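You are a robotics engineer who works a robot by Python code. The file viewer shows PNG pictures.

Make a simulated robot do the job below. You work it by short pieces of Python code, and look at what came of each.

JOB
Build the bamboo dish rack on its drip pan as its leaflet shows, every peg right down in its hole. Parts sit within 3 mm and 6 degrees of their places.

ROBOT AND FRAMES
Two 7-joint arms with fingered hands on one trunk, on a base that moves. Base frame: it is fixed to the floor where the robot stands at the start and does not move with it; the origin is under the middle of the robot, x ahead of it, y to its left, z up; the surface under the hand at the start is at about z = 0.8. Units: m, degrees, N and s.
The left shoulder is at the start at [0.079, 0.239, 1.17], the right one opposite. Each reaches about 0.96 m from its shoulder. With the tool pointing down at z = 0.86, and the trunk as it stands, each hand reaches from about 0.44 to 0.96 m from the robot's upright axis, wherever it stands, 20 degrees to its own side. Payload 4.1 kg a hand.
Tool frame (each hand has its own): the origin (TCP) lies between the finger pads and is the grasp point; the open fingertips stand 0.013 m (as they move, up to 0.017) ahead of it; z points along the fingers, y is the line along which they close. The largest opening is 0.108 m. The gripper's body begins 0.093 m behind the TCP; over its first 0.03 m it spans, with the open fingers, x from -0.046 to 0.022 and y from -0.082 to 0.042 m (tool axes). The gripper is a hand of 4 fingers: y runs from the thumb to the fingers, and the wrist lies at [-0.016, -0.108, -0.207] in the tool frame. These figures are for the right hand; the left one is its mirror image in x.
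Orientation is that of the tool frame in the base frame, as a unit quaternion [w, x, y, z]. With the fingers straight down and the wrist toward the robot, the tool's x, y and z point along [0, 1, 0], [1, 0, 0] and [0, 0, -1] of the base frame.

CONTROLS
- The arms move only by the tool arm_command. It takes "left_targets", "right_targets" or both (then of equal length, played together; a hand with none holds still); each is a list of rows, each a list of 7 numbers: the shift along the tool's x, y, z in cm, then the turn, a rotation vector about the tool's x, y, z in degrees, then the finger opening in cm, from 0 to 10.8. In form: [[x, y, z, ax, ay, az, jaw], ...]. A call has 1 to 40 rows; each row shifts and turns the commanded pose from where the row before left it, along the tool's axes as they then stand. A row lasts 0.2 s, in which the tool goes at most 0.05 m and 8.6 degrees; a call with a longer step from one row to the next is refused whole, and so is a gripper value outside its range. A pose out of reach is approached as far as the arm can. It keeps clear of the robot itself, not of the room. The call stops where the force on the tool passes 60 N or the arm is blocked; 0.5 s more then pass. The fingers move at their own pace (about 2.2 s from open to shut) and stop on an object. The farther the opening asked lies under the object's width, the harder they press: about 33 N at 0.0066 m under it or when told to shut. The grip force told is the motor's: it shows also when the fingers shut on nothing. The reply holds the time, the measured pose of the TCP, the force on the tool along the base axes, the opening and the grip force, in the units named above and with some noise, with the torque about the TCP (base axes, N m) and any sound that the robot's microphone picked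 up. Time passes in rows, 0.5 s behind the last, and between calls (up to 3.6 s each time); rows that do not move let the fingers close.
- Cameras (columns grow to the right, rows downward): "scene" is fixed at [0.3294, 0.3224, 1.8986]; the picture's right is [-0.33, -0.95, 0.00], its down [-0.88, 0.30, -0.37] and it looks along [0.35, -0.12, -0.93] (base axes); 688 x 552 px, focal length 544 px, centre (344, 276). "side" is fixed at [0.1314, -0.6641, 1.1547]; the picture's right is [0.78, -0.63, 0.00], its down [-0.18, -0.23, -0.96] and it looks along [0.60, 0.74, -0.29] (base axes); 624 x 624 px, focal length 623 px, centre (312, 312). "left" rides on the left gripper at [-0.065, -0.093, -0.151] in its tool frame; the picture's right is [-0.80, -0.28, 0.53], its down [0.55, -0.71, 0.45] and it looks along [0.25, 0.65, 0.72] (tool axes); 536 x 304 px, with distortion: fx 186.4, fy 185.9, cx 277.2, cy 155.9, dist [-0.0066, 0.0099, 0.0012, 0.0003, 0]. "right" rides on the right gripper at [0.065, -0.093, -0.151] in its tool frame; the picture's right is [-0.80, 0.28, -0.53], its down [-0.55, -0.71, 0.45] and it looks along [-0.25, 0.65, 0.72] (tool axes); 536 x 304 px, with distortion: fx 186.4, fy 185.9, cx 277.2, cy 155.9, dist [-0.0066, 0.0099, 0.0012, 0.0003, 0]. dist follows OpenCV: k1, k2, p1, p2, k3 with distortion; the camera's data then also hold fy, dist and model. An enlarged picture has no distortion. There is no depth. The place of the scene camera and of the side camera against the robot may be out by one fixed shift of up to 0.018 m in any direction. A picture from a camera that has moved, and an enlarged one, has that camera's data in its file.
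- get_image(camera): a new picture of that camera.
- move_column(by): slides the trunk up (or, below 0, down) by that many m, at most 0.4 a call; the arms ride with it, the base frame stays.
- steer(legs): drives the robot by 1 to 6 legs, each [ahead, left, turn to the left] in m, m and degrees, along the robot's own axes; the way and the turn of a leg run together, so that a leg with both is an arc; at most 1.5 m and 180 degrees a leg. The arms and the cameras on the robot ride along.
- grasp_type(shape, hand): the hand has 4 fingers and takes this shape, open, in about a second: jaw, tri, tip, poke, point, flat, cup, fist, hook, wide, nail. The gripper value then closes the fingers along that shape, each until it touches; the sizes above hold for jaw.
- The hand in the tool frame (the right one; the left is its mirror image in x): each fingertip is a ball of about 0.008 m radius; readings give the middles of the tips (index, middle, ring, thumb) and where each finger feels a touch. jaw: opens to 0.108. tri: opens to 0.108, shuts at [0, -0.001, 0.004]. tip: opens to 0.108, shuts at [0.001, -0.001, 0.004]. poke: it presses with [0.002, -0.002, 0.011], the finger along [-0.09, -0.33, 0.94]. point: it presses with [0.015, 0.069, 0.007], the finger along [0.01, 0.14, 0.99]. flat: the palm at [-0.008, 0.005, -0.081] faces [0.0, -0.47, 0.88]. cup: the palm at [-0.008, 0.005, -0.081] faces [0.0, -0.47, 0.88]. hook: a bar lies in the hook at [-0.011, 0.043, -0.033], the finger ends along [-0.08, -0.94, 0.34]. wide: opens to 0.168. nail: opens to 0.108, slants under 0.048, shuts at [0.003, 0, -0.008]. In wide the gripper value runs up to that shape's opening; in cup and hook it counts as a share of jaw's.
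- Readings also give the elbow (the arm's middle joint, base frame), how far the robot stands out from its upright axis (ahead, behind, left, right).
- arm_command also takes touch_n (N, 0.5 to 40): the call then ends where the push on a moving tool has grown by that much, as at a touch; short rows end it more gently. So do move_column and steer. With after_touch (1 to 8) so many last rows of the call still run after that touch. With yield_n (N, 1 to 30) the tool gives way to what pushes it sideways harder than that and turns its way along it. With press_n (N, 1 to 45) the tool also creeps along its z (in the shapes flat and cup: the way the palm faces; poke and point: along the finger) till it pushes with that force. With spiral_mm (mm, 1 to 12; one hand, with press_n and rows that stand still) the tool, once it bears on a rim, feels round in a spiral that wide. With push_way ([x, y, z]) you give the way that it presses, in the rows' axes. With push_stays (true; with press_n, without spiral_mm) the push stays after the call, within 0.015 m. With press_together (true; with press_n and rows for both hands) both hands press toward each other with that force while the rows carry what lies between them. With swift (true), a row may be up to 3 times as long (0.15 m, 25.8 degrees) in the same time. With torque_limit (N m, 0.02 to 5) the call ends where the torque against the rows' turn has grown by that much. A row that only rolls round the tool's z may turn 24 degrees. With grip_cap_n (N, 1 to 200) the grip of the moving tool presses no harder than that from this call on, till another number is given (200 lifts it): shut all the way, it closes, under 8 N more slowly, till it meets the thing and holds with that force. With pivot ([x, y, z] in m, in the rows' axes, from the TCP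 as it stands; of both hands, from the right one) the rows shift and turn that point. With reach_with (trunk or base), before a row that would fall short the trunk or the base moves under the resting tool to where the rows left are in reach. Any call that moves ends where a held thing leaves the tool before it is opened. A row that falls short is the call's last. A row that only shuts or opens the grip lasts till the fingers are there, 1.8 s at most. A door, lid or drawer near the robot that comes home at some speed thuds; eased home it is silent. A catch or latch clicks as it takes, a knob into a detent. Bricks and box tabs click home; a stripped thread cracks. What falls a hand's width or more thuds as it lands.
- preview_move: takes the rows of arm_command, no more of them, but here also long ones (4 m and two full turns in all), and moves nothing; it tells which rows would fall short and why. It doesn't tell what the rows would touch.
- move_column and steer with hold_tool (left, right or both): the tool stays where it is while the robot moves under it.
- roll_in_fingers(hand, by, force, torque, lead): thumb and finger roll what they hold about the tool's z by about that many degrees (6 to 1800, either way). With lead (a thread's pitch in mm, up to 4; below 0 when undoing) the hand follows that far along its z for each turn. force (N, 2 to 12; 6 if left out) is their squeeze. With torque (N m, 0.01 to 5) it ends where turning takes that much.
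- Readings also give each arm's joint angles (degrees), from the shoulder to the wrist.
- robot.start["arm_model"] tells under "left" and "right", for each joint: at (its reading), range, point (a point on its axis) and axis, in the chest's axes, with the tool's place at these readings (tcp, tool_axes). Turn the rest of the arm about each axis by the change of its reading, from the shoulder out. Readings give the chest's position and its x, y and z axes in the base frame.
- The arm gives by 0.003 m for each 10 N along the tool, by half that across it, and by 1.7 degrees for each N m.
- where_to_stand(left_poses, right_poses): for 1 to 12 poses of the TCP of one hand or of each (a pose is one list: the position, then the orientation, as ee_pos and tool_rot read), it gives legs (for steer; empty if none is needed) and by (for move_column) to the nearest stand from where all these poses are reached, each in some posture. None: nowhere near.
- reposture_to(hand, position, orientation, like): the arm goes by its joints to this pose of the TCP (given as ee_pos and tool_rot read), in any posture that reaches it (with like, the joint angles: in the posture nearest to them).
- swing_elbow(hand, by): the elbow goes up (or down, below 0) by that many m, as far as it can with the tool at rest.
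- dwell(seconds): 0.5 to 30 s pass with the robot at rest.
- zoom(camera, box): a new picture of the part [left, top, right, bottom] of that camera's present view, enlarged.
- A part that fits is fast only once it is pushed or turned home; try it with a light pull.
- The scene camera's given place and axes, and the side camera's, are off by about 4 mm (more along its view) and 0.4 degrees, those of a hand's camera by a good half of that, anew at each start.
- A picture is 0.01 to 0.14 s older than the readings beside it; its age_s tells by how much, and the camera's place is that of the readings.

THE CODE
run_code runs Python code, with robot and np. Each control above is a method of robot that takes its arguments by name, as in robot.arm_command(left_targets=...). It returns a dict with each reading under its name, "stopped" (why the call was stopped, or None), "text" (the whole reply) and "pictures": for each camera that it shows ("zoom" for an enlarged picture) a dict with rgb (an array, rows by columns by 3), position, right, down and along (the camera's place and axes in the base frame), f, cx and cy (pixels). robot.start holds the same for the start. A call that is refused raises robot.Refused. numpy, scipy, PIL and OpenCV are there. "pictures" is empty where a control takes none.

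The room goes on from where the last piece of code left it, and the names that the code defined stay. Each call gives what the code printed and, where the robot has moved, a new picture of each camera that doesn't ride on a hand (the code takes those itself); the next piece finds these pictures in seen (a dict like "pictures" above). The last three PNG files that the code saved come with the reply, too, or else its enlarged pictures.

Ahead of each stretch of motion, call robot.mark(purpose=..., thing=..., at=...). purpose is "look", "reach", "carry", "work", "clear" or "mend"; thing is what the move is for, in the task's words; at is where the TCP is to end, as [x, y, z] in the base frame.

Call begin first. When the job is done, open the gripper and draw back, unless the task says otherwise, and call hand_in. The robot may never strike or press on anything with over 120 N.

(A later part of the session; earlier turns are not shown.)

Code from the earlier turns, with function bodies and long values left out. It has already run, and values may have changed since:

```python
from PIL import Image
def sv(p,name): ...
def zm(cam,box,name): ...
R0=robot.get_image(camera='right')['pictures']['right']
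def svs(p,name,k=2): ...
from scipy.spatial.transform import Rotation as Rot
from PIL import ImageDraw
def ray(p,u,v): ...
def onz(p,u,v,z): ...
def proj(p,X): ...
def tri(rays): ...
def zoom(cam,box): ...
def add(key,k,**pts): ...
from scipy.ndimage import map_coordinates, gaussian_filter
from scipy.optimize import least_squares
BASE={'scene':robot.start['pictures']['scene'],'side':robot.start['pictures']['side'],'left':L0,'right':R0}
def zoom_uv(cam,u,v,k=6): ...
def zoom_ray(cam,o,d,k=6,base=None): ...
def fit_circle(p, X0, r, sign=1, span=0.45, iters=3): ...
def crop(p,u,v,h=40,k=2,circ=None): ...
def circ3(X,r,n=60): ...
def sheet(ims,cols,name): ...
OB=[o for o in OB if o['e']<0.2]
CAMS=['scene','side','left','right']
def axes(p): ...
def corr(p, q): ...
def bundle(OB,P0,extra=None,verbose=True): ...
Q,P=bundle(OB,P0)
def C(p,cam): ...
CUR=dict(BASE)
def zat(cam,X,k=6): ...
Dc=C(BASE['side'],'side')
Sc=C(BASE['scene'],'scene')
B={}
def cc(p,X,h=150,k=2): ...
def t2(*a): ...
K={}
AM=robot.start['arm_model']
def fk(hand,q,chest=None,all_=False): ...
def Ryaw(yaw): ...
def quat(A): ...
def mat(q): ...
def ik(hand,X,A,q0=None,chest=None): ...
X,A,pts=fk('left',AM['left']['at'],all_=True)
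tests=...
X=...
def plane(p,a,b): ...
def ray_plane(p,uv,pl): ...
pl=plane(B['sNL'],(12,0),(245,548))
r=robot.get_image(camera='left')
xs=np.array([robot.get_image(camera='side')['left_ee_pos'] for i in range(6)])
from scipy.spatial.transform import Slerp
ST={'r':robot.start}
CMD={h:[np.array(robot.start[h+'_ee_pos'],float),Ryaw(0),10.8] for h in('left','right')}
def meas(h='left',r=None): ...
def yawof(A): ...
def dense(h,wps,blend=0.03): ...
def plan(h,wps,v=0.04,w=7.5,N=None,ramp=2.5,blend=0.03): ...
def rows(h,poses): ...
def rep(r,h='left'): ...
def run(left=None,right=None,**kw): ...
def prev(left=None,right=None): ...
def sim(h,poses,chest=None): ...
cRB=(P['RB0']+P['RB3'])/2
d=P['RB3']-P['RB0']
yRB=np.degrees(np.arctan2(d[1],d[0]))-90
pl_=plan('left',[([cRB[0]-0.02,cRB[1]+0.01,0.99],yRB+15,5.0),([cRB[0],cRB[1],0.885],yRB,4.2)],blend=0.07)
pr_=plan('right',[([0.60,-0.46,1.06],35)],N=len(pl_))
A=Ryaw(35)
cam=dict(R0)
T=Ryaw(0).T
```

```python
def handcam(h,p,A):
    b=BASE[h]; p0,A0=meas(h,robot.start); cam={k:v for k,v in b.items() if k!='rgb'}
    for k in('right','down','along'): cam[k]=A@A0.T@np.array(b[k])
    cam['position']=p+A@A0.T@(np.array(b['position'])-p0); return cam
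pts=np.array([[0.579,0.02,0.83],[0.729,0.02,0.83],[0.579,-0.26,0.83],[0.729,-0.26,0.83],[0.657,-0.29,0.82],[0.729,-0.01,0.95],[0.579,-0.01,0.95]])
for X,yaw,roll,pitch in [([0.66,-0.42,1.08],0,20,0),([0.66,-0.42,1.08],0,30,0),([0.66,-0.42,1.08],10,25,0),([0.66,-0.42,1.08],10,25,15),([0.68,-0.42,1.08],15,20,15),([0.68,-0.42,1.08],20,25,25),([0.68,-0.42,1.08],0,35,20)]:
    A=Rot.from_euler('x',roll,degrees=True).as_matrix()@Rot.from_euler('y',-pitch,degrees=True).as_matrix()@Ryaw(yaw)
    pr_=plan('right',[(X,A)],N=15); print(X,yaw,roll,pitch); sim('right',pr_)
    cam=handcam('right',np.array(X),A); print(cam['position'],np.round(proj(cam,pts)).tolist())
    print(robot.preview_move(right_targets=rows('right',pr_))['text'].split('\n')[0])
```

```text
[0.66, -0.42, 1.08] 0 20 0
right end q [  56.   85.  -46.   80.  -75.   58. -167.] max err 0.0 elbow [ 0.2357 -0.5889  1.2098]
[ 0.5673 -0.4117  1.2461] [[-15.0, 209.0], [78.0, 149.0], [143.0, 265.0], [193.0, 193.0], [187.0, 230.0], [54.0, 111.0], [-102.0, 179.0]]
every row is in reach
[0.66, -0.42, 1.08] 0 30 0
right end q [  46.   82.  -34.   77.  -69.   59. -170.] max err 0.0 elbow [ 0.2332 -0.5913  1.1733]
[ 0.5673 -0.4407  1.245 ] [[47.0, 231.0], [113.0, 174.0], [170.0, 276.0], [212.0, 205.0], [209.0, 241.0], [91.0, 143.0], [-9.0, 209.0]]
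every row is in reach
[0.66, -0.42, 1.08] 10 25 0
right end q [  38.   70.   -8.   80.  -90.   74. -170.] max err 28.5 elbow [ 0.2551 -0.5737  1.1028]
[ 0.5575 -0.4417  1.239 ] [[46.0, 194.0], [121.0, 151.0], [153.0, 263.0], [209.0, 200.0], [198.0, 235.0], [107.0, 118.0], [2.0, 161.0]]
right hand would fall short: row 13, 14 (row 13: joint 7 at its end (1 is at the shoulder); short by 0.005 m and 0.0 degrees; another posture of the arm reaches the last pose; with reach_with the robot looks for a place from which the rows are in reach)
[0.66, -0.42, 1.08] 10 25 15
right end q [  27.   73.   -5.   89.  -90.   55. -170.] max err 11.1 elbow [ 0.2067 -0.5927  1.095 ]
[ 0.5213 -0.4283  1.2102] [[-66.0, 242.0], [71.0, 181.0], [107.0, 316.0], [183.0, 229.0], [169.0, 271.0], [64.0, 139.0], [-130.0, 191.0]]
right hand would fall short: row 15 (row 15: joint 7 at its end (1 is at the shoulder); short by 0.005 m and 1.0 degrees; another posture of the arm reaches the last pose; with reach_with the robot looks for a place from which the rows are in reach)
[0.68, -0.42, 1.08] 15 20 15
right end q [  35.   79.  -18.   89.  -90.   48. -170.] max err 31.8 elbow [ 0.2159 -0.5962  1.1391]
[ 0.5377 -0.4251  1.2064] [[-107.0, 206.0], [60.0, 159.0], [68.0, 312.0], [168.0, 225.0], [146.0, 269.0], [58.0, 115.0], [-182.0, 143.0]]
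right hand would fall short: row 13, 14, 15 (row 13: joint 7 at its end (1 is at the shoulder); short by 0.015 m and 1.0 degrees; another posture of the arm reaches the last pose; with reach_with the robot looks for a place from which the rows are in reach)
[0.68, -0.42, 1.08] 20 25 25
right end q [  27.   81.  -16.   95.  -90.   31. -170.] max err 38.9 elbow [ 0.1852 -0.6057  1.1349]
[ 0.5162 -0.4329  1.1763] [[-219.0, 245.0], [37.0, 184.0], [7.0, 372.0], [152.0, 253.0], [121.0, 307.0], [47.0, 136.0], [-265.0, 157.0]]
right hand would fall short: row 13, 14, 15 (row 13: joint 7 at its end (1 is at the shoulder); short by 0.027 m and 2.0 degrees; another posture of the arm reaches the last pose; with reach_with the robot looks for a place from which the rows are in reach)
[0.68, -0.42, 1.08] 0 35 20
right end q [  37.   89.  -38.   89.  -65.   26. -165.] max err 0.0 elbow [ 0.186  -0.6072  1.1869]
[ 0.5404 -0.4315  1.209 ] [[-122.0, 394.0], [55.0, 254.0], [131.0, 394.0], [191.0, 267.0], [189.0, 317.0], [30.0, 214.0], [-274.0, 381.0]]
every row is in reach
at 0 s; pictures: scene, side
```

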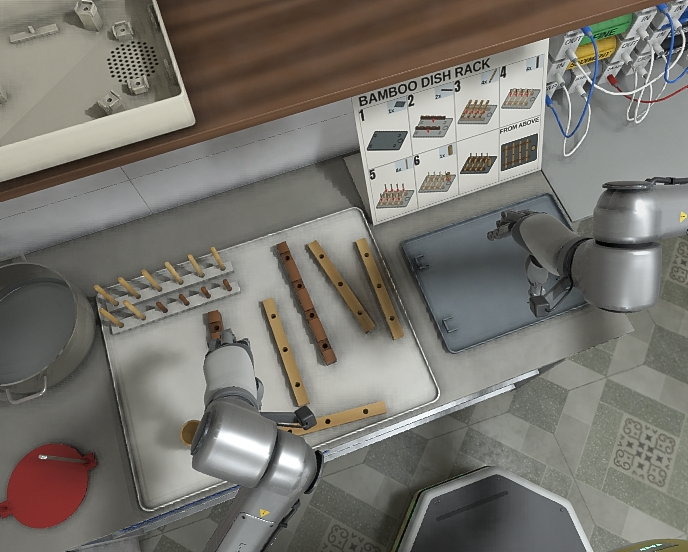

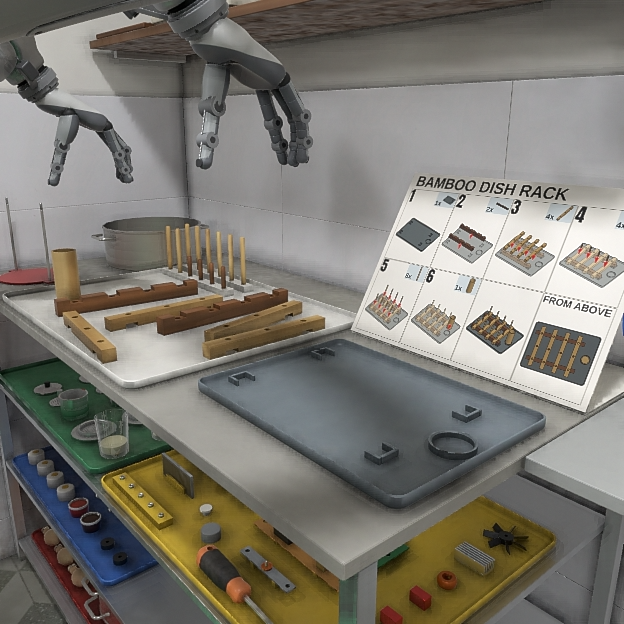

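```python
for X,yaw,roll,pitch in [([0.64,-0.40,1.18],0,20,0),([0.64,-0.40,1.18],-10,25,-10),([0.62,-0.38,1.15],-10,25,-15),([0.62,-0.40,1.15],0,15,-15),([0.60,-0.40,1.15],5,15,-20),([0.60,-0.40,1.12],-10,25,-20),([0.62,-0.42,1.12],-5,20,-15)]:
    A=Rot.from_euler('x',roll,degrees=True).as_matrix()@Rot.from_euler('y',-pitch,degrees=True).as_matrix()@Ryaw(yaw)
    pr_=plan('right',[(X,A)],N=15); print(X,yaw,roll,pitch); sim('right',pr_)
    cam=handcam('right',np.array(X),A); print(cam['position'],np.round(proj(cam,pts)).tolist())
```

```text
[0.64, -0.4, 1.18] 0 20 0
right end q [  66.   87.  -43.   81.  -76.   69. -161.] max err 0.0 elbow [ 0.2396 -0.5827  1.2441]
[ 0.5473 -0.3917  1.3461] [[54.0, 221.0], [114.0, 169.0], [173.0, 266.0], [208.0, 206.0], [204.0, 237.0], [103.0, 145.0], [21.0, 203.0]]
[0.64, -0.4, 1.18] -10 25 -10
right end q [  71.   81.  -45.   72.  -77.   83. -155.] max err 0.0 elbow [ 0.276  -0.5649  1.2435]
[ 0.5877 -0.3974  1.3631] [[96.0, 213.0], [131.0, 161.0], [202.0, 241.0], [224.0, 186.0], [225.0, 214.0], [113.0, 143.0], [63.0, 206.0]]
[0.62, -0.38, 1.15] -10 25 -15
right end q [  69.   81.  -46.   76.  -75.   84. -153.] max err 0.0 elbow [ 0.274  -0.5675  1.2348]
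[ 0.5823 -0.3791  1.3366] [[111.0, 189.0], [144.0, 140.0], [215.0, 221.0], [236.0, 167.0], [238.0, 195.0], [126.0, 119.0], [79.0, 180.0]]
[0.62, -0.4, 1.15] 0 15 -15
right end q [  71.   81.  -48.   75.  -78.   85. -165.] max err 0.0 elbow [ 0.2745 -0.5659  1.2428]
[ 0.5701 -0.3821  1.3329] [[83.0, 156.0], [131.0, 112.0], [188.0, 209.0], [222.0, 159.0], [217.0, 188.0], [117.0, 86.0], [50.0, 138.0]]
[0.6, -0.4, 1.15] 5 15 -20
right end q [  69.   80.  -44.   73.  -75.   91. -170.] max err 0.0 elbow [ 0.2773 -0.5658  1.234 ]
[ 0.5603 -0.3916  1.336 ] [[117.0, 134.0], [160.0, 97.0], [204.0, 191.0], [239.0, 148.0], [233.0, 174.0], [150.0, 71.0], [92.0, 115.0]]
[0.6, -0.4, 1.12] -10 25 -20
right end q [  66.   83.  -47.   75.  -73.   85. -157.] max err 0.0 elbow [ 0.2626 -0.5746  1.2274]
[ 0.5771 -0.4002  1.309 ] [[109.0, 162.0], [142.0, 114.0], [212.0, 198.0], [235.0, 145.0], [236.0, 174.0], [119.0, 89.0], [73.0, 150.0]]
[0.62, -0.42, 1.12] -5 20 -15
right end q [  66.   83.  -47.   74.  -75.   81. -164.] max err 0.0 elbow [ 0.2602 -0.5754  1.2299]
[ 0.5759 -0.4102  1.305 ] [[74.0, 165.0], [120.0, 117.0], [186.0, 210.0], [217.0, 156.0], [215.0, 186.0], [98.0, 89.0], [30.0, 148.0]]
at 0 s; pictures: none, as the robot has not moved
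```

```python
A=Rot.from_euler('x',17,degrees=True).as_matrix()@Rot.from_euler('y',15,degrees=True).as_matrix()@Ryaw(-3)
pr_=plan('right',[([0.62,-0.41,1.15],A)],N=len(pl_))
t=robot.preview_move(left_targets=rows('left',pl_),right_targets=rows('right',pr_))['text']; print(t.split('\n')[0])
assert 'every row' in t
robot.mark(purpose='reach',thing='first rail',at=[float(cRB[0]),float(cRB[1]),0.827])
r=robot.grasp_type(shape='tri',hand='left'); print(r['left_fingertips'])
r=run(pl_,pr_); print(r['text'])
```

```text
every row is in reach
[[-0.0109, 0.0611, 0.0032], [0.0097, 0.062, 0.0048], [0.0272, -0.0083, -0.0566], [0.0069, -0.0609, 0.0028]]
t=5.0 stop=None left pos [0.7169 0.2801 0.885 ] yaw -85.64 err mm [-1.9 -0.5  0. ] deg [-0.12  0.11  0.04] F [-0.1, 0.3, -0.1] T [0.01, -0.01, -0.01] w 0.0414 ff 0.1
t=5.0 stop=None right pos [ 0.6187 -0.4109  1.1509] yaw 1.57 err mm [-1.3 -0.9  0.9] deg [-0.19 -0.02  0.11] F [0.3, -0.7, -0.9] T [-0.02, 0.02, -0.02] w 0.1078 ff 0.1
time: 5.0
left_ee_pos: [0.7169, 0.2801, 0.885]
left_tool_rot: [0.001, 0.999, 0.038, -0.001]
left_contact_force: [-0.1, 0.3, -0.1]
left_wrist_torque: [0.01, -0.01, -0.01]
left_gripper_width: 0.0414
left_finger_force: 0.1
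left_shape: tri
left_fingertips: [[-0.0099, 0.0286, 0.0053], [0.0092, 0.0292, 0.0042], [0.0273, -0.0087, -0.0608], [0.0021, -0.0289, 0.0036]]
left_joint angles: [52.1, 41.3, -23.3, 72.4, 87.6, -91.5, -58.3]
left_elbow: [0.385, 0.4306, 1.0335]
right_ee_pos: [0.6187, -0.4109, 1.1509]
right_tool_rot: [-0.194, 0.698, 0.69, 0.006]
right_contact_force: [0.3, -0.7, -0.9]
right_wrist_torque: [-0.02, 0.02, -0.02]
right_gripper_width: 0.1078
right_finger_force: 0.1
right_shape: jaw
right_fingertips: [[0.0091, 0.0609, 0.0034], [-0.0094, 0.0617, 0.0039], [-0.0275, 0.0624, -0.0007], [-0.0067, -0.0606, 0.0013]]
right_joint angles: [70.2, 83.0, -46.4, 75.1, -77.1, 85.2, -162.8]
right_elbow: [0.2672, -0.5683, 1.2439]
left joints allow a turn about the tool's z of: [50.0, -230.0]
right joints allow a turn about the tool's z of: [120.0, 0.0]
trunk travel left (down, up): [-0.675, 0.265]
robot x, y, heading: [-0.0014, -0.0015, -0.0]
stands out: [0.777, 0.289, 0.514, 0.637]
chest position: [0.0055, -0.0009, 1.1683]
chest axes: [[1.0, 0.0, -0.0045], [0.0, 1.0, 0.0006], [0.0045, -0.0006, 1.0]]
at 5 s; pictures: scene, side
```

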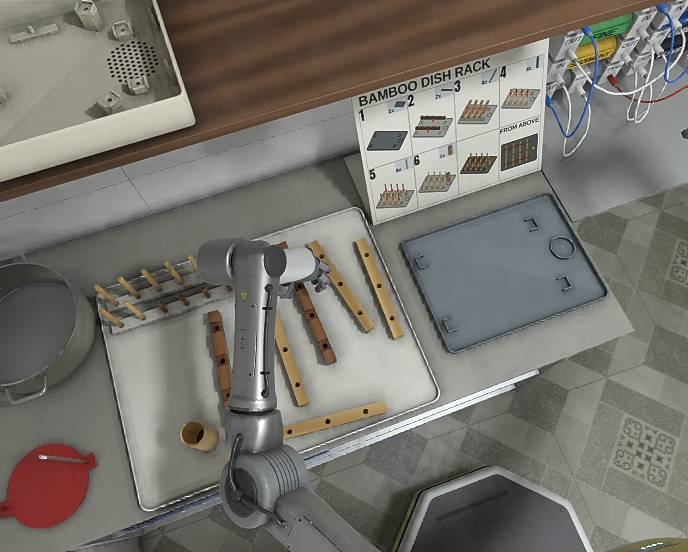

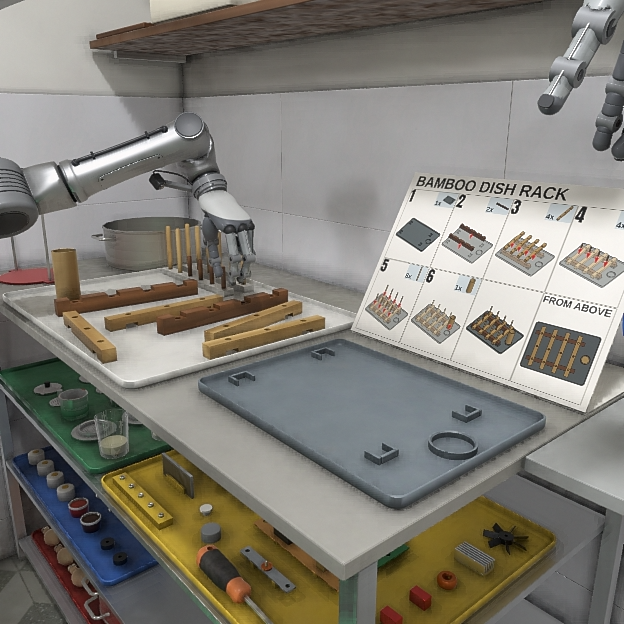

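```python
def snap(cam):
    CUR[cam]=robot.get_image(camera=cam)['pictures'][cam]; return CUR[cam]
snap('left'); snap('right'); svs(CUR['left'],'a.png'); svs(CUR['right'],'b.png')
for i in range(3): print(snap('left')['position'],CUR['left']['along'])
p=zat('side',[0.72,0.28,0.89],4); sv(p,'c.png')
```

```text
[0.6464 0.3691 1.0359] [ 0.2969 -0.631  -0.7168]
[0.6464 0.3691 1.0359] [ 0.2969 -0.631  -0.7168]
[0.6464 0.3691 1.0359] [ 0.2969 -0.631  -0.7168]
at 5 s; pictures: a.png, b.png, c.png
```

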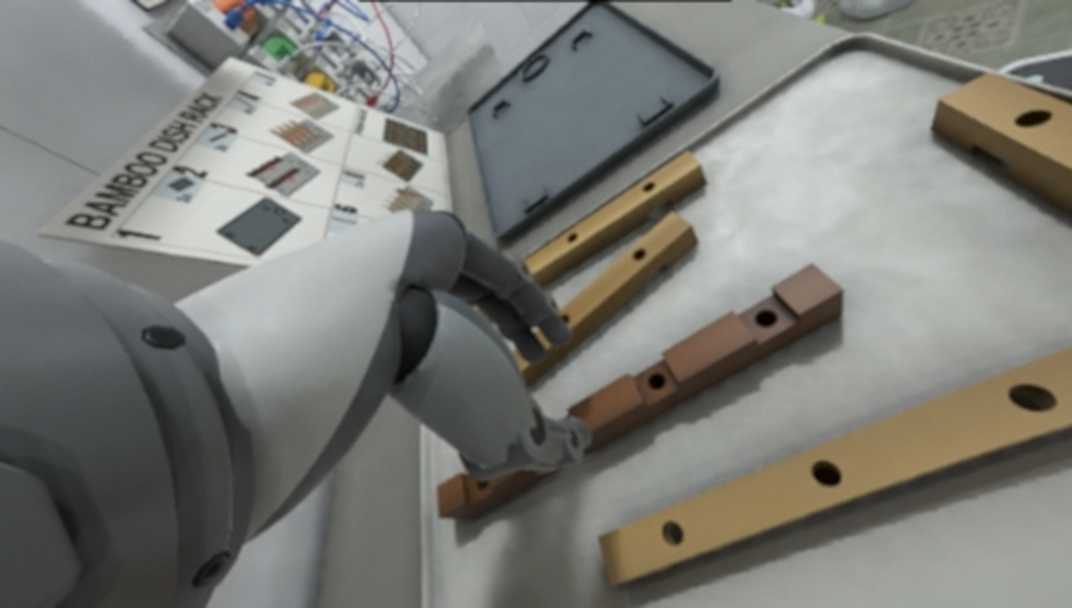

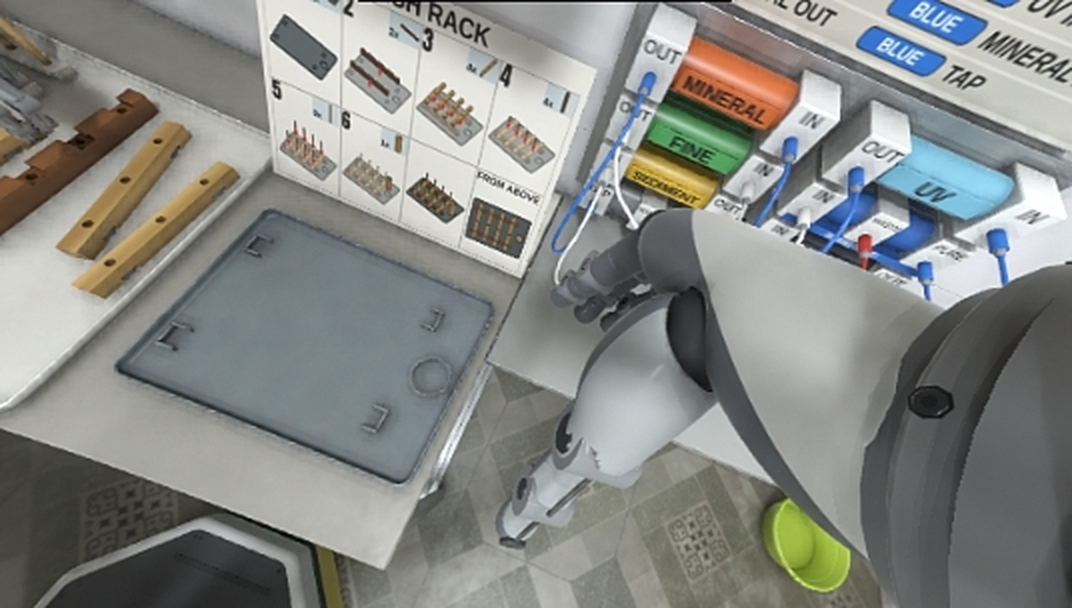

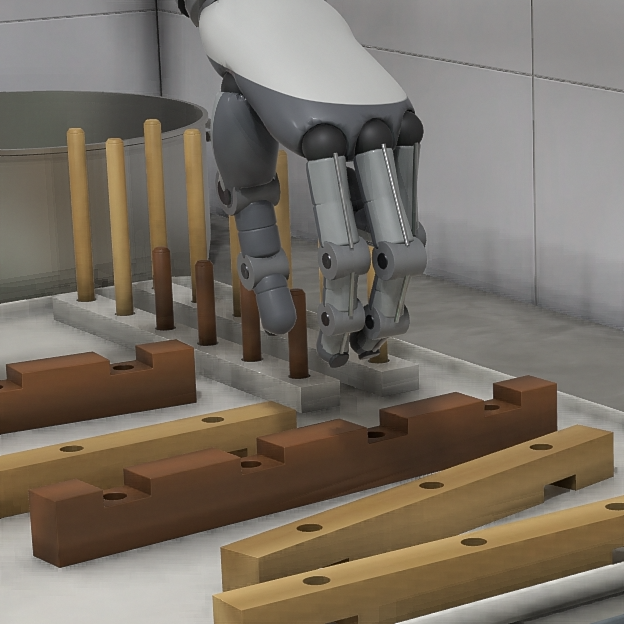

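```python
def zraw(cam,X,k=6):
    u,v=proj(C(CUR[cam],cam),X)[0]; return zoom_uv(cam,u,v,k)
def holeobs(cam,names,shot,PP=None,span=0.8):
    PP=PP or P; out=[];ims=[]
    for n in names:
        pr=zraw(cam,PP[n]); p=C(pr,cam)
        g=gaussian_filter(p['rgb'].astype(float).sum(2),1.0)
        best=None
        for dx in np.arange(-5,5.1,0.5):
            for dy in np.arange(-5,5.1,0.5):
                X=PP[n]+np.array([dx,dy,0])/1000
                a=proj(p,circ3(X,0.0043,24)); b=proj(p,circ3(X,0.0064,24))
                s=np.sort(map_coordinates(g,[b[:,1]-.5,b[:,0]-.5],order=1,mode='nearest')-map_coordinates(g,[a[:,1]-.5,a[:,0]-.5],order=1,mode='nearest'))[:18].mean()
                if best is None or s>best[0]: best=(s,X)
        X,r,e=fit_circle(p,best[1],0.0053,span=0.3)
        uv=proj(p,X)[0]
        im=crop(p,*uv,h=50,k=1,circ=proj(p,circ3(X,r))); ImageDraw.Draw(im).text((2,2),f'{n} {r*1000:.1f} {e:.2f}',fill=(255,255,255)); ims.append(im)
        print(n,cam,np.round((X-PP[n])*1000,2),round(r*1000,2),round(e,2))
        if e<0.15 and 0.0049<r<0.0057: out.append(dict(n=n,cam=cam,p={k:v for k,v in pr.items() if k!='rgb'},uv=uv,shot=shot))
    return out,ims
o1,i1=holeobs('left',['RB0','RB1','S3_0','S3_1','S3_2','S2_0','S1_0','S1_1','S4_2'],'L1')
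o2,i2=holeobs('right',['S1_0','S1_1','S1_2','S2_0','S2_1','S2_2'],'R1')
sheet(i1+i2,9,'a.png')
for o in OB:
    if o['cam'] in('left','right'): o['shot']=o['cam'][0].upper()+'0'
def bundle2(OB,P0,verbose=True):
    names=sorted({o['n'] for o in OB}); names=[n for n in names if sum(o['n']==n for o in OB)>1]
    O=[o for o in OB if o['n'] in names]; shots=sorted({o['shot'] for o in O if 'shot' in o}); n0=27+6*len(shots)
    def unpack(x):
        Q={}
        for i,c in enumerate(CAMS):
            q=x[3+6*i:9+6*i].copy()
            if c in('scene','side'): q[:3]+=axes(BASE[c]).T@x[:3]
            Q[c]=q
        return Q,{n:x[n0+3*i:n0+3+3*i] for i,n in enumerate(names)},{s:x[27+6*i:33+6*i] for i,s in enumerate(shots)}
    def res(x):
        Q,P,S=unpack(x); r=[x[:3]/0.010]
        for i,c in enumerate(CAMS):
            s=1 if c in('scene','side') else 0.55
            r.append(x[3+6*i:6+6*i]/(np.array([0.0025,0.0025,0.004])*s)); r.append(x[6+6*i:9+6*i]/np.radians(0.3*s))
        for s in shots: r.append(S[s][:3]/0.0006); r.append(S[s][3:]/np.radians(0.1))
        for o in O:
            p=corr(o['p'],Q[o['cam']]+(S[o['shot']] if 'shot' in o else 0)); r.append((proj(p,P[o['n']])[0]-o['uv'])/o.get('s',0.4))
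        return np.concatenate(r)
    x0=np.concatenate([np.zeros(n0)]+[P0[n] for n in names])
    s=least_squares(res,x0,x_scale=1e-3,loss='soft_l1',f_scale=3)
    Q,P,S=unpack(s.x)
    print('shift',s.x[:3]*1000)
    for i,c in enumerate(CAMS): print(c,s.x[3+6*i:6+6*i]*1000,np.degrees(s.x[6+6*i:9+6*i]))
    for k in S: print(k,S[k][:3]*1000,np.degrees(S[k][3:]))
    rr=s.fun[n0:].reshape(-1,2); print('rms',np.sqrt((rr**2).mean()))
    Cv=np.linalg.inv(s.jac.T@s.jac); print('sd mm',np.sqrt(np.diag(Cv)[n0:n0+3])*1000)
    return Q,P,S
Q2,P2,S2=bundle2(OB+o1+o2,P)
for n in ['RA0','RB0','RB3','S1_0','S1_2','S4_2']: print(n,P2[n],np.round((P2[n]-P[n])*1000,2))
```

```text
RB0 left [-2.36 -2.34  0.  ] 5.59 0.04
RB1 left [-2.39 -2.27  0.  ] 5.48 0.04
S3_0 left [-2.16 -2.42  0.  ] 5.42 0.02
S3_1 left [-2.32 -2.48  0.  ] 5.37 0.02
S3_2 left [-2.52 -2.4   0.  ] 5.37 0.02
S2_0 left [-2.24 -1.8   0.  ] 5.3 0.03
S1_0 left [-2.16 -1.76  0.  ] 5.27 0.05
S1_1 left [-2.36 -1.67  0.  ] 5.24 0.07
S4_2 left [-2.05 -2.36  0.  ] 5.38 0.02
S1_0 right [-1.33 -0.11  0.  ] 5.38 0.05
S1_1 right [-1.67 -0.22  0.  ] 5.37 0.05
S1_2 right [-1.95  0.04  0.  ] 5.32 0.04
S2_0 right [-1.4  -0.15  0.  ] 5.32 0.05
S2_1 right [-1.77 -0.03  0.  ] 5.34 0.06
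S2_2 right [-1.89 -0.06  0.  ] 5.33 0.04
shift [12.6524  0.179  -5.2736]
scene [-0.9341  1.1544  0.9037] [-0.3545 -0.0363  0.1431]
side [ 1.796  -0.3856 -0.5322] [ 0.0991  0.1512 -0.0193]
left [ 1.091   0.8775 -6.1835] [-0.0993  0.017  -0.0442]
right [-0.419  -0.2346 -0.0668] [-0.0742  0.0375  0.3343]
L0 [0.4197 0.1342 0.0475] [-0.0347  0.0085 -0.0114]
L1 [-0.2093  0.0296 -0.3921] [-0.0013 -0.0022 -0.0048]
R0 [-0.1822  0.1514  0.1257] [-0.0227 -0.0179  0.0356]
R1 [ 0.1021 -0.1967 -0.1307] [-0.0044  0.0318  0.0682]
rms 0.2564261805070454
sd mm [0.845  0.9458 1.5127]
RA0 [0.51   0.4851 0.8277] [-2.38 -0.72  1.69]
RB0 [0.6115 0.2725 0.8276] [-2.65 -0.26  1.44]
RB3 [0.8203 0.2882 0.8275] [-3.07 -0.33  1.21]
S1_0 [0.6214 0.1248 0.8276] [-2.59  0.06  1.17]
S1_2 [0.771  0.1253 0.8275] [-2.95  0.04  1.13]
S4_2 [0.4639 0.2391 0.8276] [-2.26 -0.15  1.4 ]
at 5 s; pictures: a.png
```

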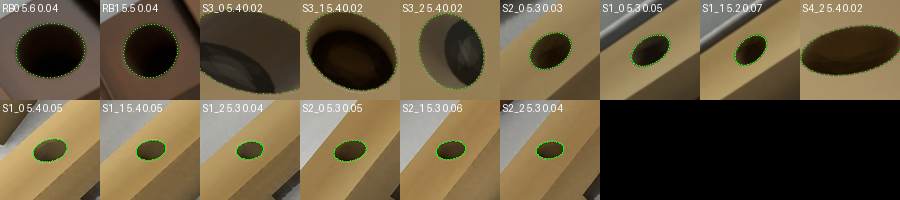

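```python
def bundle2(OB,P0,verbose=True):
    names=sorted({o['n'] for o in OB}); names=[n for n in names if sum(o['n']==n for o in OB)>1]
    O=[o for o in OB if o['n'] in names]; shots=sorted({o['shot'] for o in O if 'shot' in o}); n0=27+6*len(shots)
    def unpack(x):
        Q={}
        for i,c in enumerate(CAMS):
            q=x[3+6*i:9+6*i].copy()
            if c in('scene','side'): q[:3]+=axes(BASE[c]).T@x[:3]
            Q[c]=q
        return Q,{n:x[n0+3*i:n0+3+3*i] for i,n in enumerate(names)},{s:x[27+6*i:33+6*i] for i,s in enumerate(shots)}
    def res(x):
        Q,P,S=unpack(x); r=[x[:3]/0.010]
        for i,c in enumerate(CAMS):
            s=1 if c in('scene','side') else 0.55
            r.append(x[3+6*i:6+6*i]/(np.array([0.003,0.003,0.008])*s)); r.append(x[6+6*i:9+6*i]/np.radians(0.3*s))
        for s in shots: r.append(S[s][:3]/0.0006); r.append(S[s][3:]/np.radians(0.1))
        for o in O:
            p=corr(o['p'],Q[o['cam']]+(S[o['shot']] if 'shot' in o else 0)); r.append((proj(p,P[o['n']])[0]-o['uv'])/o.get('s',0.4))
        r.append([(np.linalg.norm(P[a]-P[b])-L)/0.0001 for a,b,L in [('S1_0','S1_2',.15),('S2_0','S2_2',.15),('S3_0','S3_2',.15),('S4_0','S4_2',.15),('RA0','RA3',.21),('RB0','RB3',.21)]])
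        z=np.array([P[n][2] for n in names if n[0] in 'SR']); r.append((z-z.mean())/0.0001)
        return np.concatenate(r)
    x0=np.concatenate([np.zeros(n0)]+[P0[n] for n in names])
    s=least_squares(res,x0,x_scale=1e-3,loss='soft_l1',f_scale=3)
    Q,P,S=unpack(s.x)
    print('shift',s.x[:3]*1000)
    for i,c in enumerate(CAMS): print(c,s.x[3+6*i:6+6*i]*1000,np.degrees(s.x[6+6*i:9+6*i]))
    for k in S: print(k,S[k][:3]*1000,np.degrees(S[k][3:]))
    rr=s.fun[n0:n0+2*len(O)].reshape(-1,2); print('rms',np.sqrt((rr**2).mean()))
    Cv=np.linalg.inv(s.jac.T@s.jac); print('sd mm',np.sqrt(np.diag(Cv)[n0:n0+3])*1000)
    return Q,P,S
Q2,P2,S2=bundle2(OB+o1+o2,P)
for n in ['RA0','RB0','RB3','S1_0','S1_2','S4_2']: print(n,P2[n],np.round((P2[n]-P[n])*1000,2))
Q1,P1=Q,P; Q,P=Q2,P2
def tips_overlay(cams=('side','scene','left'),name='a.png',h=130):
    p0,A=meas(); T=p0+np.array(ST['r']['left_fingertips'])@A.T; ims=[]
    for cam in cams:
        p=zat(cam,p0,6 if cam!='left' else 3); im=Image.fromarray(p['rgb']).resize((p['rgb'].shape[1]*2,p['rgb'].shape[0]*2),Image.BICUBIC); d=ImageDraw.Draw(im)
        for t in T[[0,1,3]]:
            u,v=proj(p,t)[0]*2; rr=2*p['f']*0.008/((t-p['position'])@p['along']); d.ellipse([u-rr,v-rr,u+rr,v+rr],outline=(0,255,0))
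        u,v=proj(p,p0)[0]*2; ims.append(im.crop((int(u)-2*h,int(v)-2*h,int(u)+2*h,int(v)+2*h)))
    sheet(ims,3,name)
tips_overlay()
```

```text
shift [11.7456 -0.1821 -3.526 ]
scene [-1.4677  1.6732 -0.6755] [-0.3008 -0.06    0.1131]
side [ 2.8739 -0.1395 -1.9345] [ 0.078   0.1384 -0.0604]
left [ 0.5296  1.0545 -7.6262] [-0.0914 -0.0144 -0.0715]
right [ 0.3251 -0.4488 -1.7554] [-0.0472  0.0721  0.3168]
L0 [0.1284 0.2003 0.0841] [-0.0241 -0.004  -0.0289]
L1 [-0.0585 -0.0627 -0.2082] [-0.0091 -0.0013  0.0027]
R0 [-0.2208  0.0731  0.2235] [-0.0096 -0.0122  0.0259]
R1 [ 0.2649 -0.1325 -0.2568] [-0.0077  0.0387  0.0744]
rms 0.26690666931446394
sd mm [0.7685 0.6749 1.6336]
RA0 [0.5096 0.4859 0.8281] [-2.81  0.13  2.11]
RB0 [0.6115 0.2729 0.8281] [-2.65  0.14  1.97]
RB3 [0.8209 0.2888 0.8282] [-2.51  0.23  1.85]
S1_0 [0.6215 0.1248 0.8282] [-2.49  0.09  1.78]
S1_2 [0.7715 0.1254 0.8281] [-2.42  0.16  1.78]
S4_2 [0.4635 0.2393 0.8282] [-2.65  0.08  1.92]
at 5 s; pictures: a.png
```

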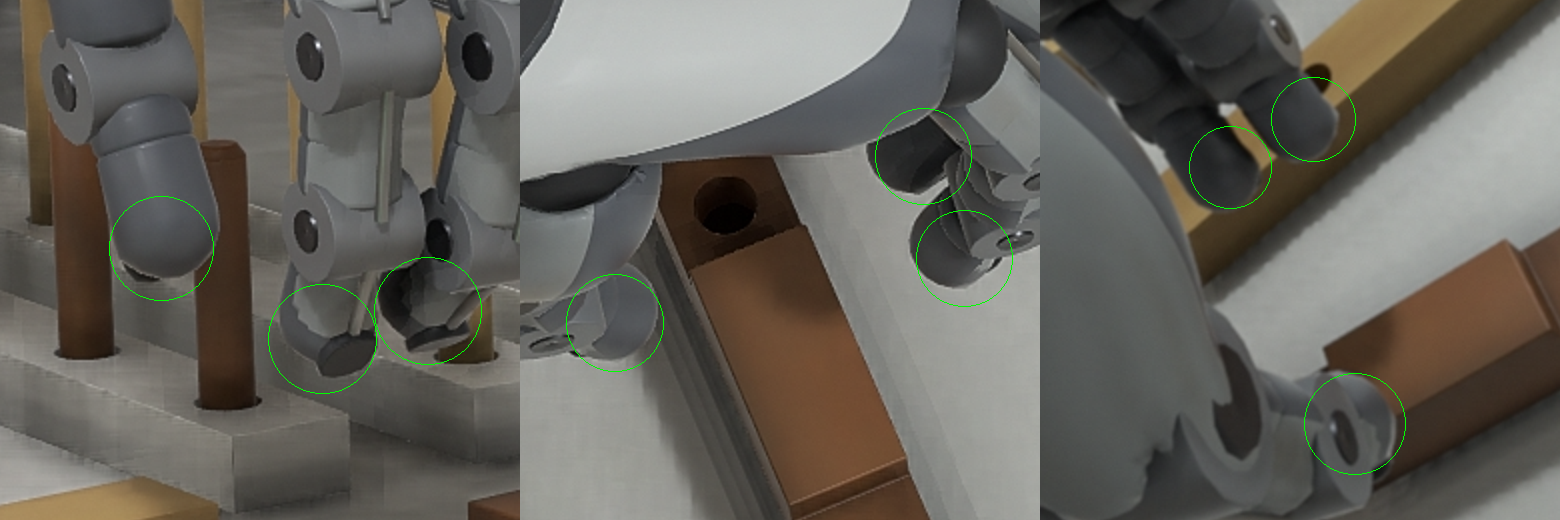

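```python
def make_bar(kind,nw=0.0233):
    W=0.011
    if kind=='rail':
        L=0.14;H=0.03; prof=[(-L,0),(L,0),(L,H)]; cs=[0.105,0.035,-0.035,-0.105]
        for c in cs: prof+=[(c+nw/2,H),(c+nw/2,0.022),(c-nw/2,0.022),(c-nw/2,H)]
        prof+=[(-L,H)]; holes=[(c,0,0.022) for c in cs]
        xs=[-L]+[v for c in cs[::-1] for v in(c-nw/2,c+nw/2)]+[L]
        boxes=[([-L,-W,0],[L,W,0.022])]+[([xs[i],-W,0.021],[xs[i+1],W,H]) for i in range(0,len(xs),2)]
    else:
        L=0.115;H=0.022; prof=[(-L,0)]; cs=[-0.075,0.075]
        for c in cs: prof+=[(c-nw/2,0),(c-nw/2,0.008),(c+nw/2,0.008),(c+nw/2,0)]
        prof+=[(L,0),(L,H),(-L,H)]; holes=[(c,0,H) for c in(-0.075,0,0.075)]
        xs=[-L]+[v for c in cs for v in(c-nw/2,c+nw/2)]+[L]
        boxes=[([-L,-W,0.008],[L,W,H])]+[([xs[i],-W,0],[xs[i+1],W,0.009]) for i in range(0,len(xs),2)]
    segs=[]
    for i,(x,z) in enumerate(prof):
        x2,z2=prof[(i+1)%len(prof)]
        for y in(-W,W): segs.append(((x,y,z),(x2,y,z2)))
        segs.append(((x,-W,z),(x,W,z)))
    pts=[];tan=[]
    for a,b in segs:
        a=np.array(a);b=np.array(b); l=np.linalg.norm(b-a); n=max(2,int(l/(0.004 if l>0.03 else 0.002)))
        for s in np.linspace(0.0015,l-0.0015,n): pts.append(a+(b-a)/l*s); tan.append((b-a)/l)
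    for c in holes:
        for a in np.linspace(0,2*np.pi,24,endpoint=False):
            pts.append(np.array(c)+0.0053*np.array([np.cos(a),np.sin(a),0])); tan.append([-np.sin(a),np.cos(a),0])
    return dict(pts=np.array(pts),tan=np.array(tan),boxes=[(np.array(a),np.array(b)) for a,b in boxes],holes=np.array(holes),L=L,H=H)
RAIL=make_bar('rail'); SLAT=make_bar('slat')
def hidden(Xw,cam,M,t,R,eps=0.00015):
    X=(Xw-t)@R; o=(cam-t)@R; d=o-X; hid=np.zeros(len(X),bool); d=np.where(np.abs(d)<1e-9,1e-9,d)
    for lo,hi in M['boxes']:
        a=(lo+eps-X)/d; b=(hi-eps-X)/d; t0=np.minimum(a,b).max(1); t1=np.maximum(a,b).min(1)
        hid|=(t1>np.maximum(t0,0))&(t0<1)
    return hid
def prep(p):
    if 'g' not in p: p['g']=gaussian_filter(p['rgb'].astype(np.float32),(0.8,0.8,0))
    return p['g']
def samp(g,uv):
    sh=uv.shape[:-1]; u=uv.reshape(-1,2)
    return np.stack([map_coordinates(g[...,c],[u[:,1]-0.5,u[:,0]-0.5],order=1,mode='nearest') for c in range(3)],-1).reshape(*sh,3)
def woody(c): return (c[...,0]-c[...,2])/(c[...,0]+12)>0.22
def find_edges(p,M,t,R,rng,occ=(),wood=True):
    X=M['pts']@R.T+t; T=M['tan']@R.T; g=prep(p); H,W=g.shape[:2]
    dep=(X-p['position'])@p['along']; uv=proj(p,X); tv=proj(p,X+T*0.001)-uv; tl=np.linalg.norm(tv,axis=1); ppm=p['f']/np.maximum(dep,0.01)/1000
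    ok=(dep>0.03)&(uv[:,0]>6)&(uv[:,0]<W-6)&(uv[:,1]>6)&(uv[:,1]<H-6)&(tl>0.15*ppm)&~hidden(X,p['position'],M,t,R)
    for Mo,to,Ro in occ: ok&=~hidden(X,p['position'],Mo,to,Ro)
    idx=np.where(ok)[0]
    if len(idx)==0: return idx,np.zeros((0,2)),np.zeros((0,2)),np.zeros(0)
    uv=uv[idx]; tv=tv[idx]/tl[idx,None]; n=np.stack([-tv[:,1],tv[:,0]],1); ppm=ppm[idx]
    Rp=int(np.ceil(max(rng*1000*ppm.max(),3)))+4; s=np.arange(-Rp,Rp+1.0)
    pr=sum(samp(g,uv[:,None]+s[None,:,None]*n[:,None]+k*tv[:,None]) for k in(-1.5,0,1.5))/3
    d=(pr[:,2:]-pr[:,:-2])/2; m=np.linalg.norm(d,axis=2)+1.5*np.abs(d[...,0]-d[...,2]); s1=s[1:-1]
    pk=np.zeros_like(m,bool); pk[:,1:-1]=(m[:,1:-1]>=m[:,:-2])&(m[:,1:-1]>m[:,2:]); pk[:,:2]=pk[:,-2:]=False
    if wood:
        wd=woody(pr); pk[:,2:-2]&=(wd[:,:-6]|wd[:,6:])
    sg=np.maximum(rng*1000*ppm,2.0)[:,None]
    sc=np.where(pk&(m>2.0)&(np.abs(s1)<=sg),np.sqrt(m)*np.exp(-0.5*(s1/(0.6*sg))**2),0); j=sc.argmax(1); ar=np.arange(len(j)); good=sc[ar,j]>0
    j=np.clip(j,1,m.shape[1]-2); a,b,c=m[ar,j-1],m[ar,j],m[ar,j+1]; off=np.clip(0.5*(a-c)/np.minimum(a-2*b+c,-1e-6),-1,1)
    e=uv+(s1[j]+off)[:,None]*n
    return idx[good],e[good],n[good],(np.minimum(b/8,1)**0.5/ppm)[good]
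def track(M,pics,t,R,rngs=(0.005,0.004,0.003,0.002,0.0012,0.0008,0.0006),occ=(),free=(1,1,1,1,1,1),wood=True,verbose=True):
    t=np.array(t,float); fr=np.array(free,bool); c=M['pts'].mean(0)
    for rng in rngs:
        Es=[find_edges(p,M,t,R,rng,occ,wood) for p in pics]
        def pose(x):
            y=np.zeros(6); y[fr]=x; R2=Rot.from_rotvec(y[3:]*0.01).as_matrix()@R; return t+R@c+y[:3]*0.001-R2@c,R2
        def res(x):
            t2_,R2=pose(x)
            return np.concatenate([((proj(p,M['pts'][i]@R2.T+t2_)-e)*n).sum(1)*w for p,(i,e,n,w) in zip(pics,Es) if len(i)]+[x*0.02])
        s=least_squares(res,np.zeros(fr.sum()),loss='cauchy',f_scale=max(rng*1000*0.2,0.12)); t,R=pose(s.x)
    if verbose:
        k=0;out=[]
        for (i,e,n,w) in Es:
            r=s.fun[k:k+len(i)];k+=len(i); out.append((len(i),round(float(np.median(np.abs(r))),2) if len(i) else None))
        print('fit',t,'rpy',np.round(Rot.from_matrix(R).as_euler('xyz',degrees=True),2),out)
    return t,R
def overlay(p,items,k=1,occ=()):
    im=Image.fromarray(p['rgb']).resize((p['rgb'].shape[1]*k,p['rgb'].shape[0]*k),Image.BICUBIC); d=ImageDraw.Draw(im)
    for (M,t,R),col in zip(items,[(0,255,0),(0,255,255),(255,0,255),(255,255,0)]*3):
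        X=M['pts']@R.T+t; v=~hidden(X,p['position'],M,t,R)&((X-p['position'])@p['along']>0.03)
        for Mo,to,Ro in occ: v&=~hidden(X,p['position'],Mo,to,Ro)
        for u,w in proj(p,X[v])*k: d.rectangle([u-1,w-1,u,w],fill=col)
    return im
def mosaic(ims,name,cols=3,size=(688,624)):
    o=[]
    for im in ims:
        c=Image.new('RGB',size); c.paste(im,(0,0)); o.append(c)
    sheet(o,cols,name)
def Rz(a): return Rot.from_euler('z',a,degrees=True).as_matrix()
def barpose(a,b):
    d=P[b]-P[a]; c=(P[a]+P[b])/2; return c-np.array([0,0,0.022]),Rz(np.degrees(np.arctan2(d[1],d[0])))
PART={'RA':(RAIL,*barpose('RA0','RA3')),'RB':(RAIL,*barpose('RB0','RB3'))}
for s_ in('S1','S2','S3','S4'): PART[s_]=(SLAT,*barpose(s_+'_0',s_+'_2'))
for k in PART: print(k,PART[k][1],np.round(Rot.from_matrix(PART[k][2]).as_euler('xyz',degrees=True),2))
M,t,R=PART['RB']
pics=[zat(c,t+R@np.array([x,0,0.015]),k) for c,x,k in[('side',-0.07,5),('side',0.07,5),('scene',-0.07,5),('scene',0.07,5),('left',-0.08,2.5)]]
occ=[PART[k] for k in PART if k!='RB']
t1,R1=track(M,pics,t+[0.002,-0.002,0.001],R@Rz(1),occ=occ)
mosaic([overlay(p,[(M,t1,R1)],occ=occ) for p in pics],'a.png')
```

```text
RA [0.6143 0.4777 0.8062] [ 0.   0.  -4.5]
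RB [0.7162 0.2808 0.8062] [0.   0.   4.34]
S1 [0.6965 0.1251 0.8062] [0.   0.   0.22]
S2 [0.727  0.2003 0.8062] [ 0.    0.   13.52]
S3 [0.6304 0.3507 0.8062] [0.   0.   1.93]
S4 [0.4696 0.3141 0.8062] [  0.     0.   -94.69]
fit [0.7162 0.2807 0.806 ] rpy [-0.4  -0.01  4.38] [(406, 0.19), (357, 0.15), (395, 0.12), (220, 0.09), (274, 0.19)]
at 5 s; pictures: none, as the robot has not moved
```

View /workdir/runs/start0/a.png

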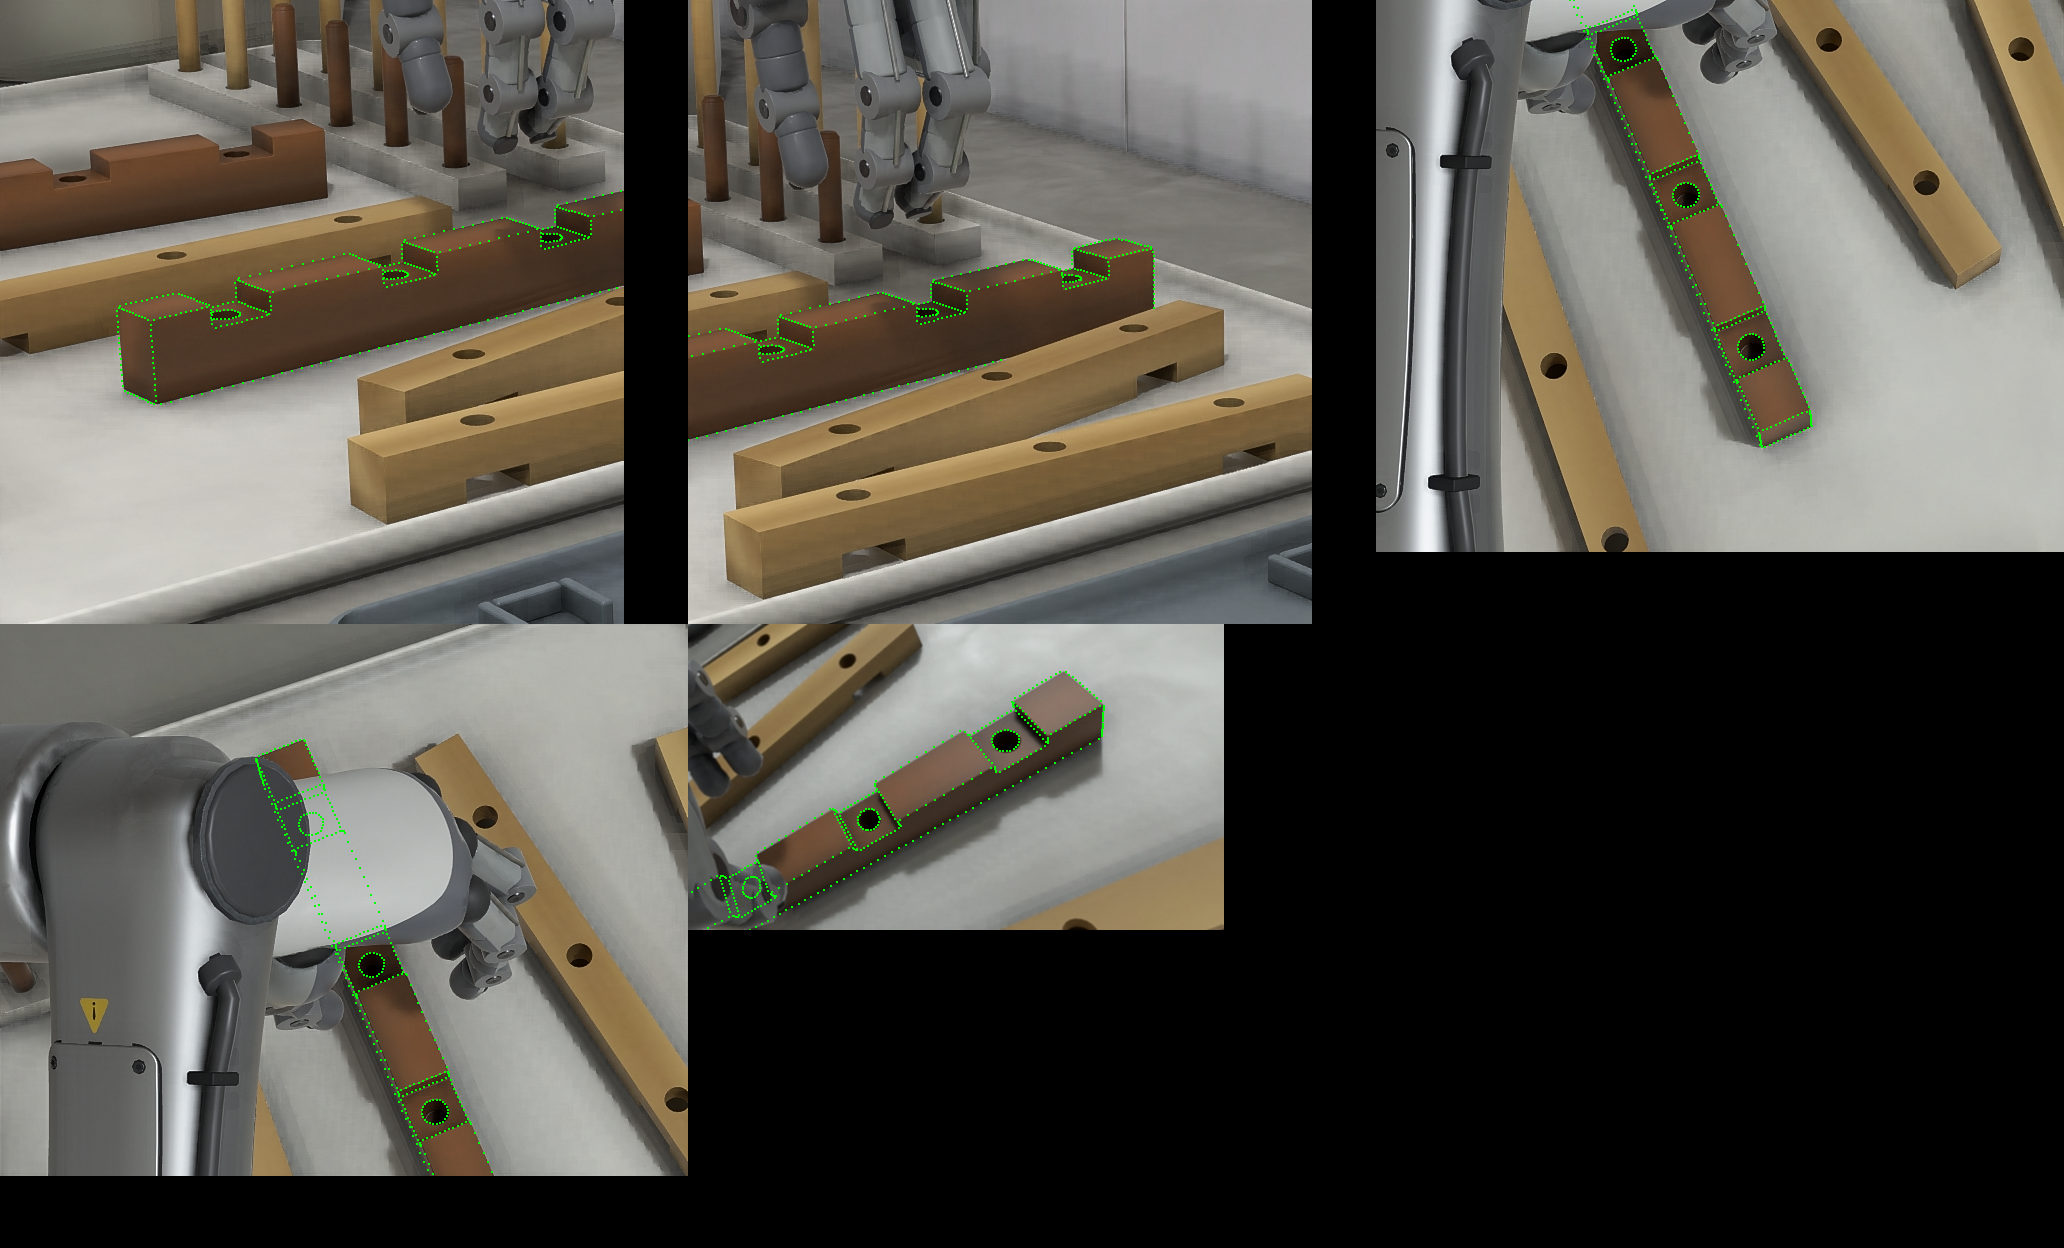

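```python
def box_model(boxes,step=0.0015,inset=0.0003):
    pts=[];tan=[]
    for lo,hi in boxes:
        lo=np.array(lo,float);hi=np.array(hi,float)
        for ax in range(3):
            o=[a for a in range(3) if a!=ax]
            for i in(0,1):
                for j in(0,1):
                    for s in np.arange(lo[ax]+0.0012,hi[ax]-0.0011,step):
                        q=np.zeros(3); q[ax]=s; q[o[0]]=(lo,hi)[i][o[0]]; q[o[1]]=(lo,hi)[j][o[1]]
                        e=np.zeros(3); e[ax]=1; pts.append(q); tan.append(e)
    return dict(pts=np.array(pts),tan=np.array(tan),boxes=[(np.array(a,float),np.array(b,float)) for a,b in boxes])
def make_pan(c=0.0007,th=0.003,h=0.008,y0=0.122):
    bx=[]
    for X in(-0.075,0.075):
        for s in(-1,1):
            ya,yb=sorted([s*y0,s*(0.14+c+th)])
            for e in(-1,1):
                xa,xb=sorted([X+e*(0.011+c),X+e*(0.011+c+th)]); bx.append(([xa,ya,0],[xb,yb,h]))
            ya,yb=sorted([s*(0.14+c),s*(0.14+c+th)]); bx.append(([X-0.011-c,ya,0],[X+0.011+c,yb,h]))
    return box_model(bx)
PAN=make_pan(0.0009,0.0034)
tP=np.array([0.6538-0.0025,-0.1182+0.0001,0.8075]); RP=Rz(1.08)
cs=[tP+RP@np.array([X,Y,0.005]) for X in(-0.075,0.075) for Y in(0.133,-0.133)]
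pp=[zat(c,X) for c in('scene','side','right') for X in cs]
tP1,RP1=track(PAN,pp[:8],tP,RP,rngs=(0.0015,0.001,0.0008,0.0006),free=(1,1,1,0,0,1),wood=False)
def cropov(p,items,X,h=70,k=3,occ=()):
    u,v=proj(p,X)[0]*k; return overlay(p,items,k,occ).crop((int(u)-h*k,int(v)-h*k,int(u)+h*k,int(v)+h*k))
def bright(p,g=1.8):
    q=dict(p); q['rgb']=np.clip(p['rgb'].astype(float)*g,0,255).astype(np.uint8); return q
sheet([cropov(bright(p),[(PAN,tP1,RP1)],cs[i%4],h=(60 if i<4 else 120 if i<8 else 60),k=(3 if i<4 else 2 if i<8 else 3)).resize((360,360)) for i,p in enumerate(pp)],4,'a.png')
```

```text
fit [ 0.6512 -0.1187  0.8073] rpy [0.   0.   1.06] [(158, 0.11), (150, 0.18), (151, 0.1), (151, 0.18), (147, 0.16), (160, 0.2), (149, 0.2), (140, 0.17)]
at 5 s; pictures: a.png
```

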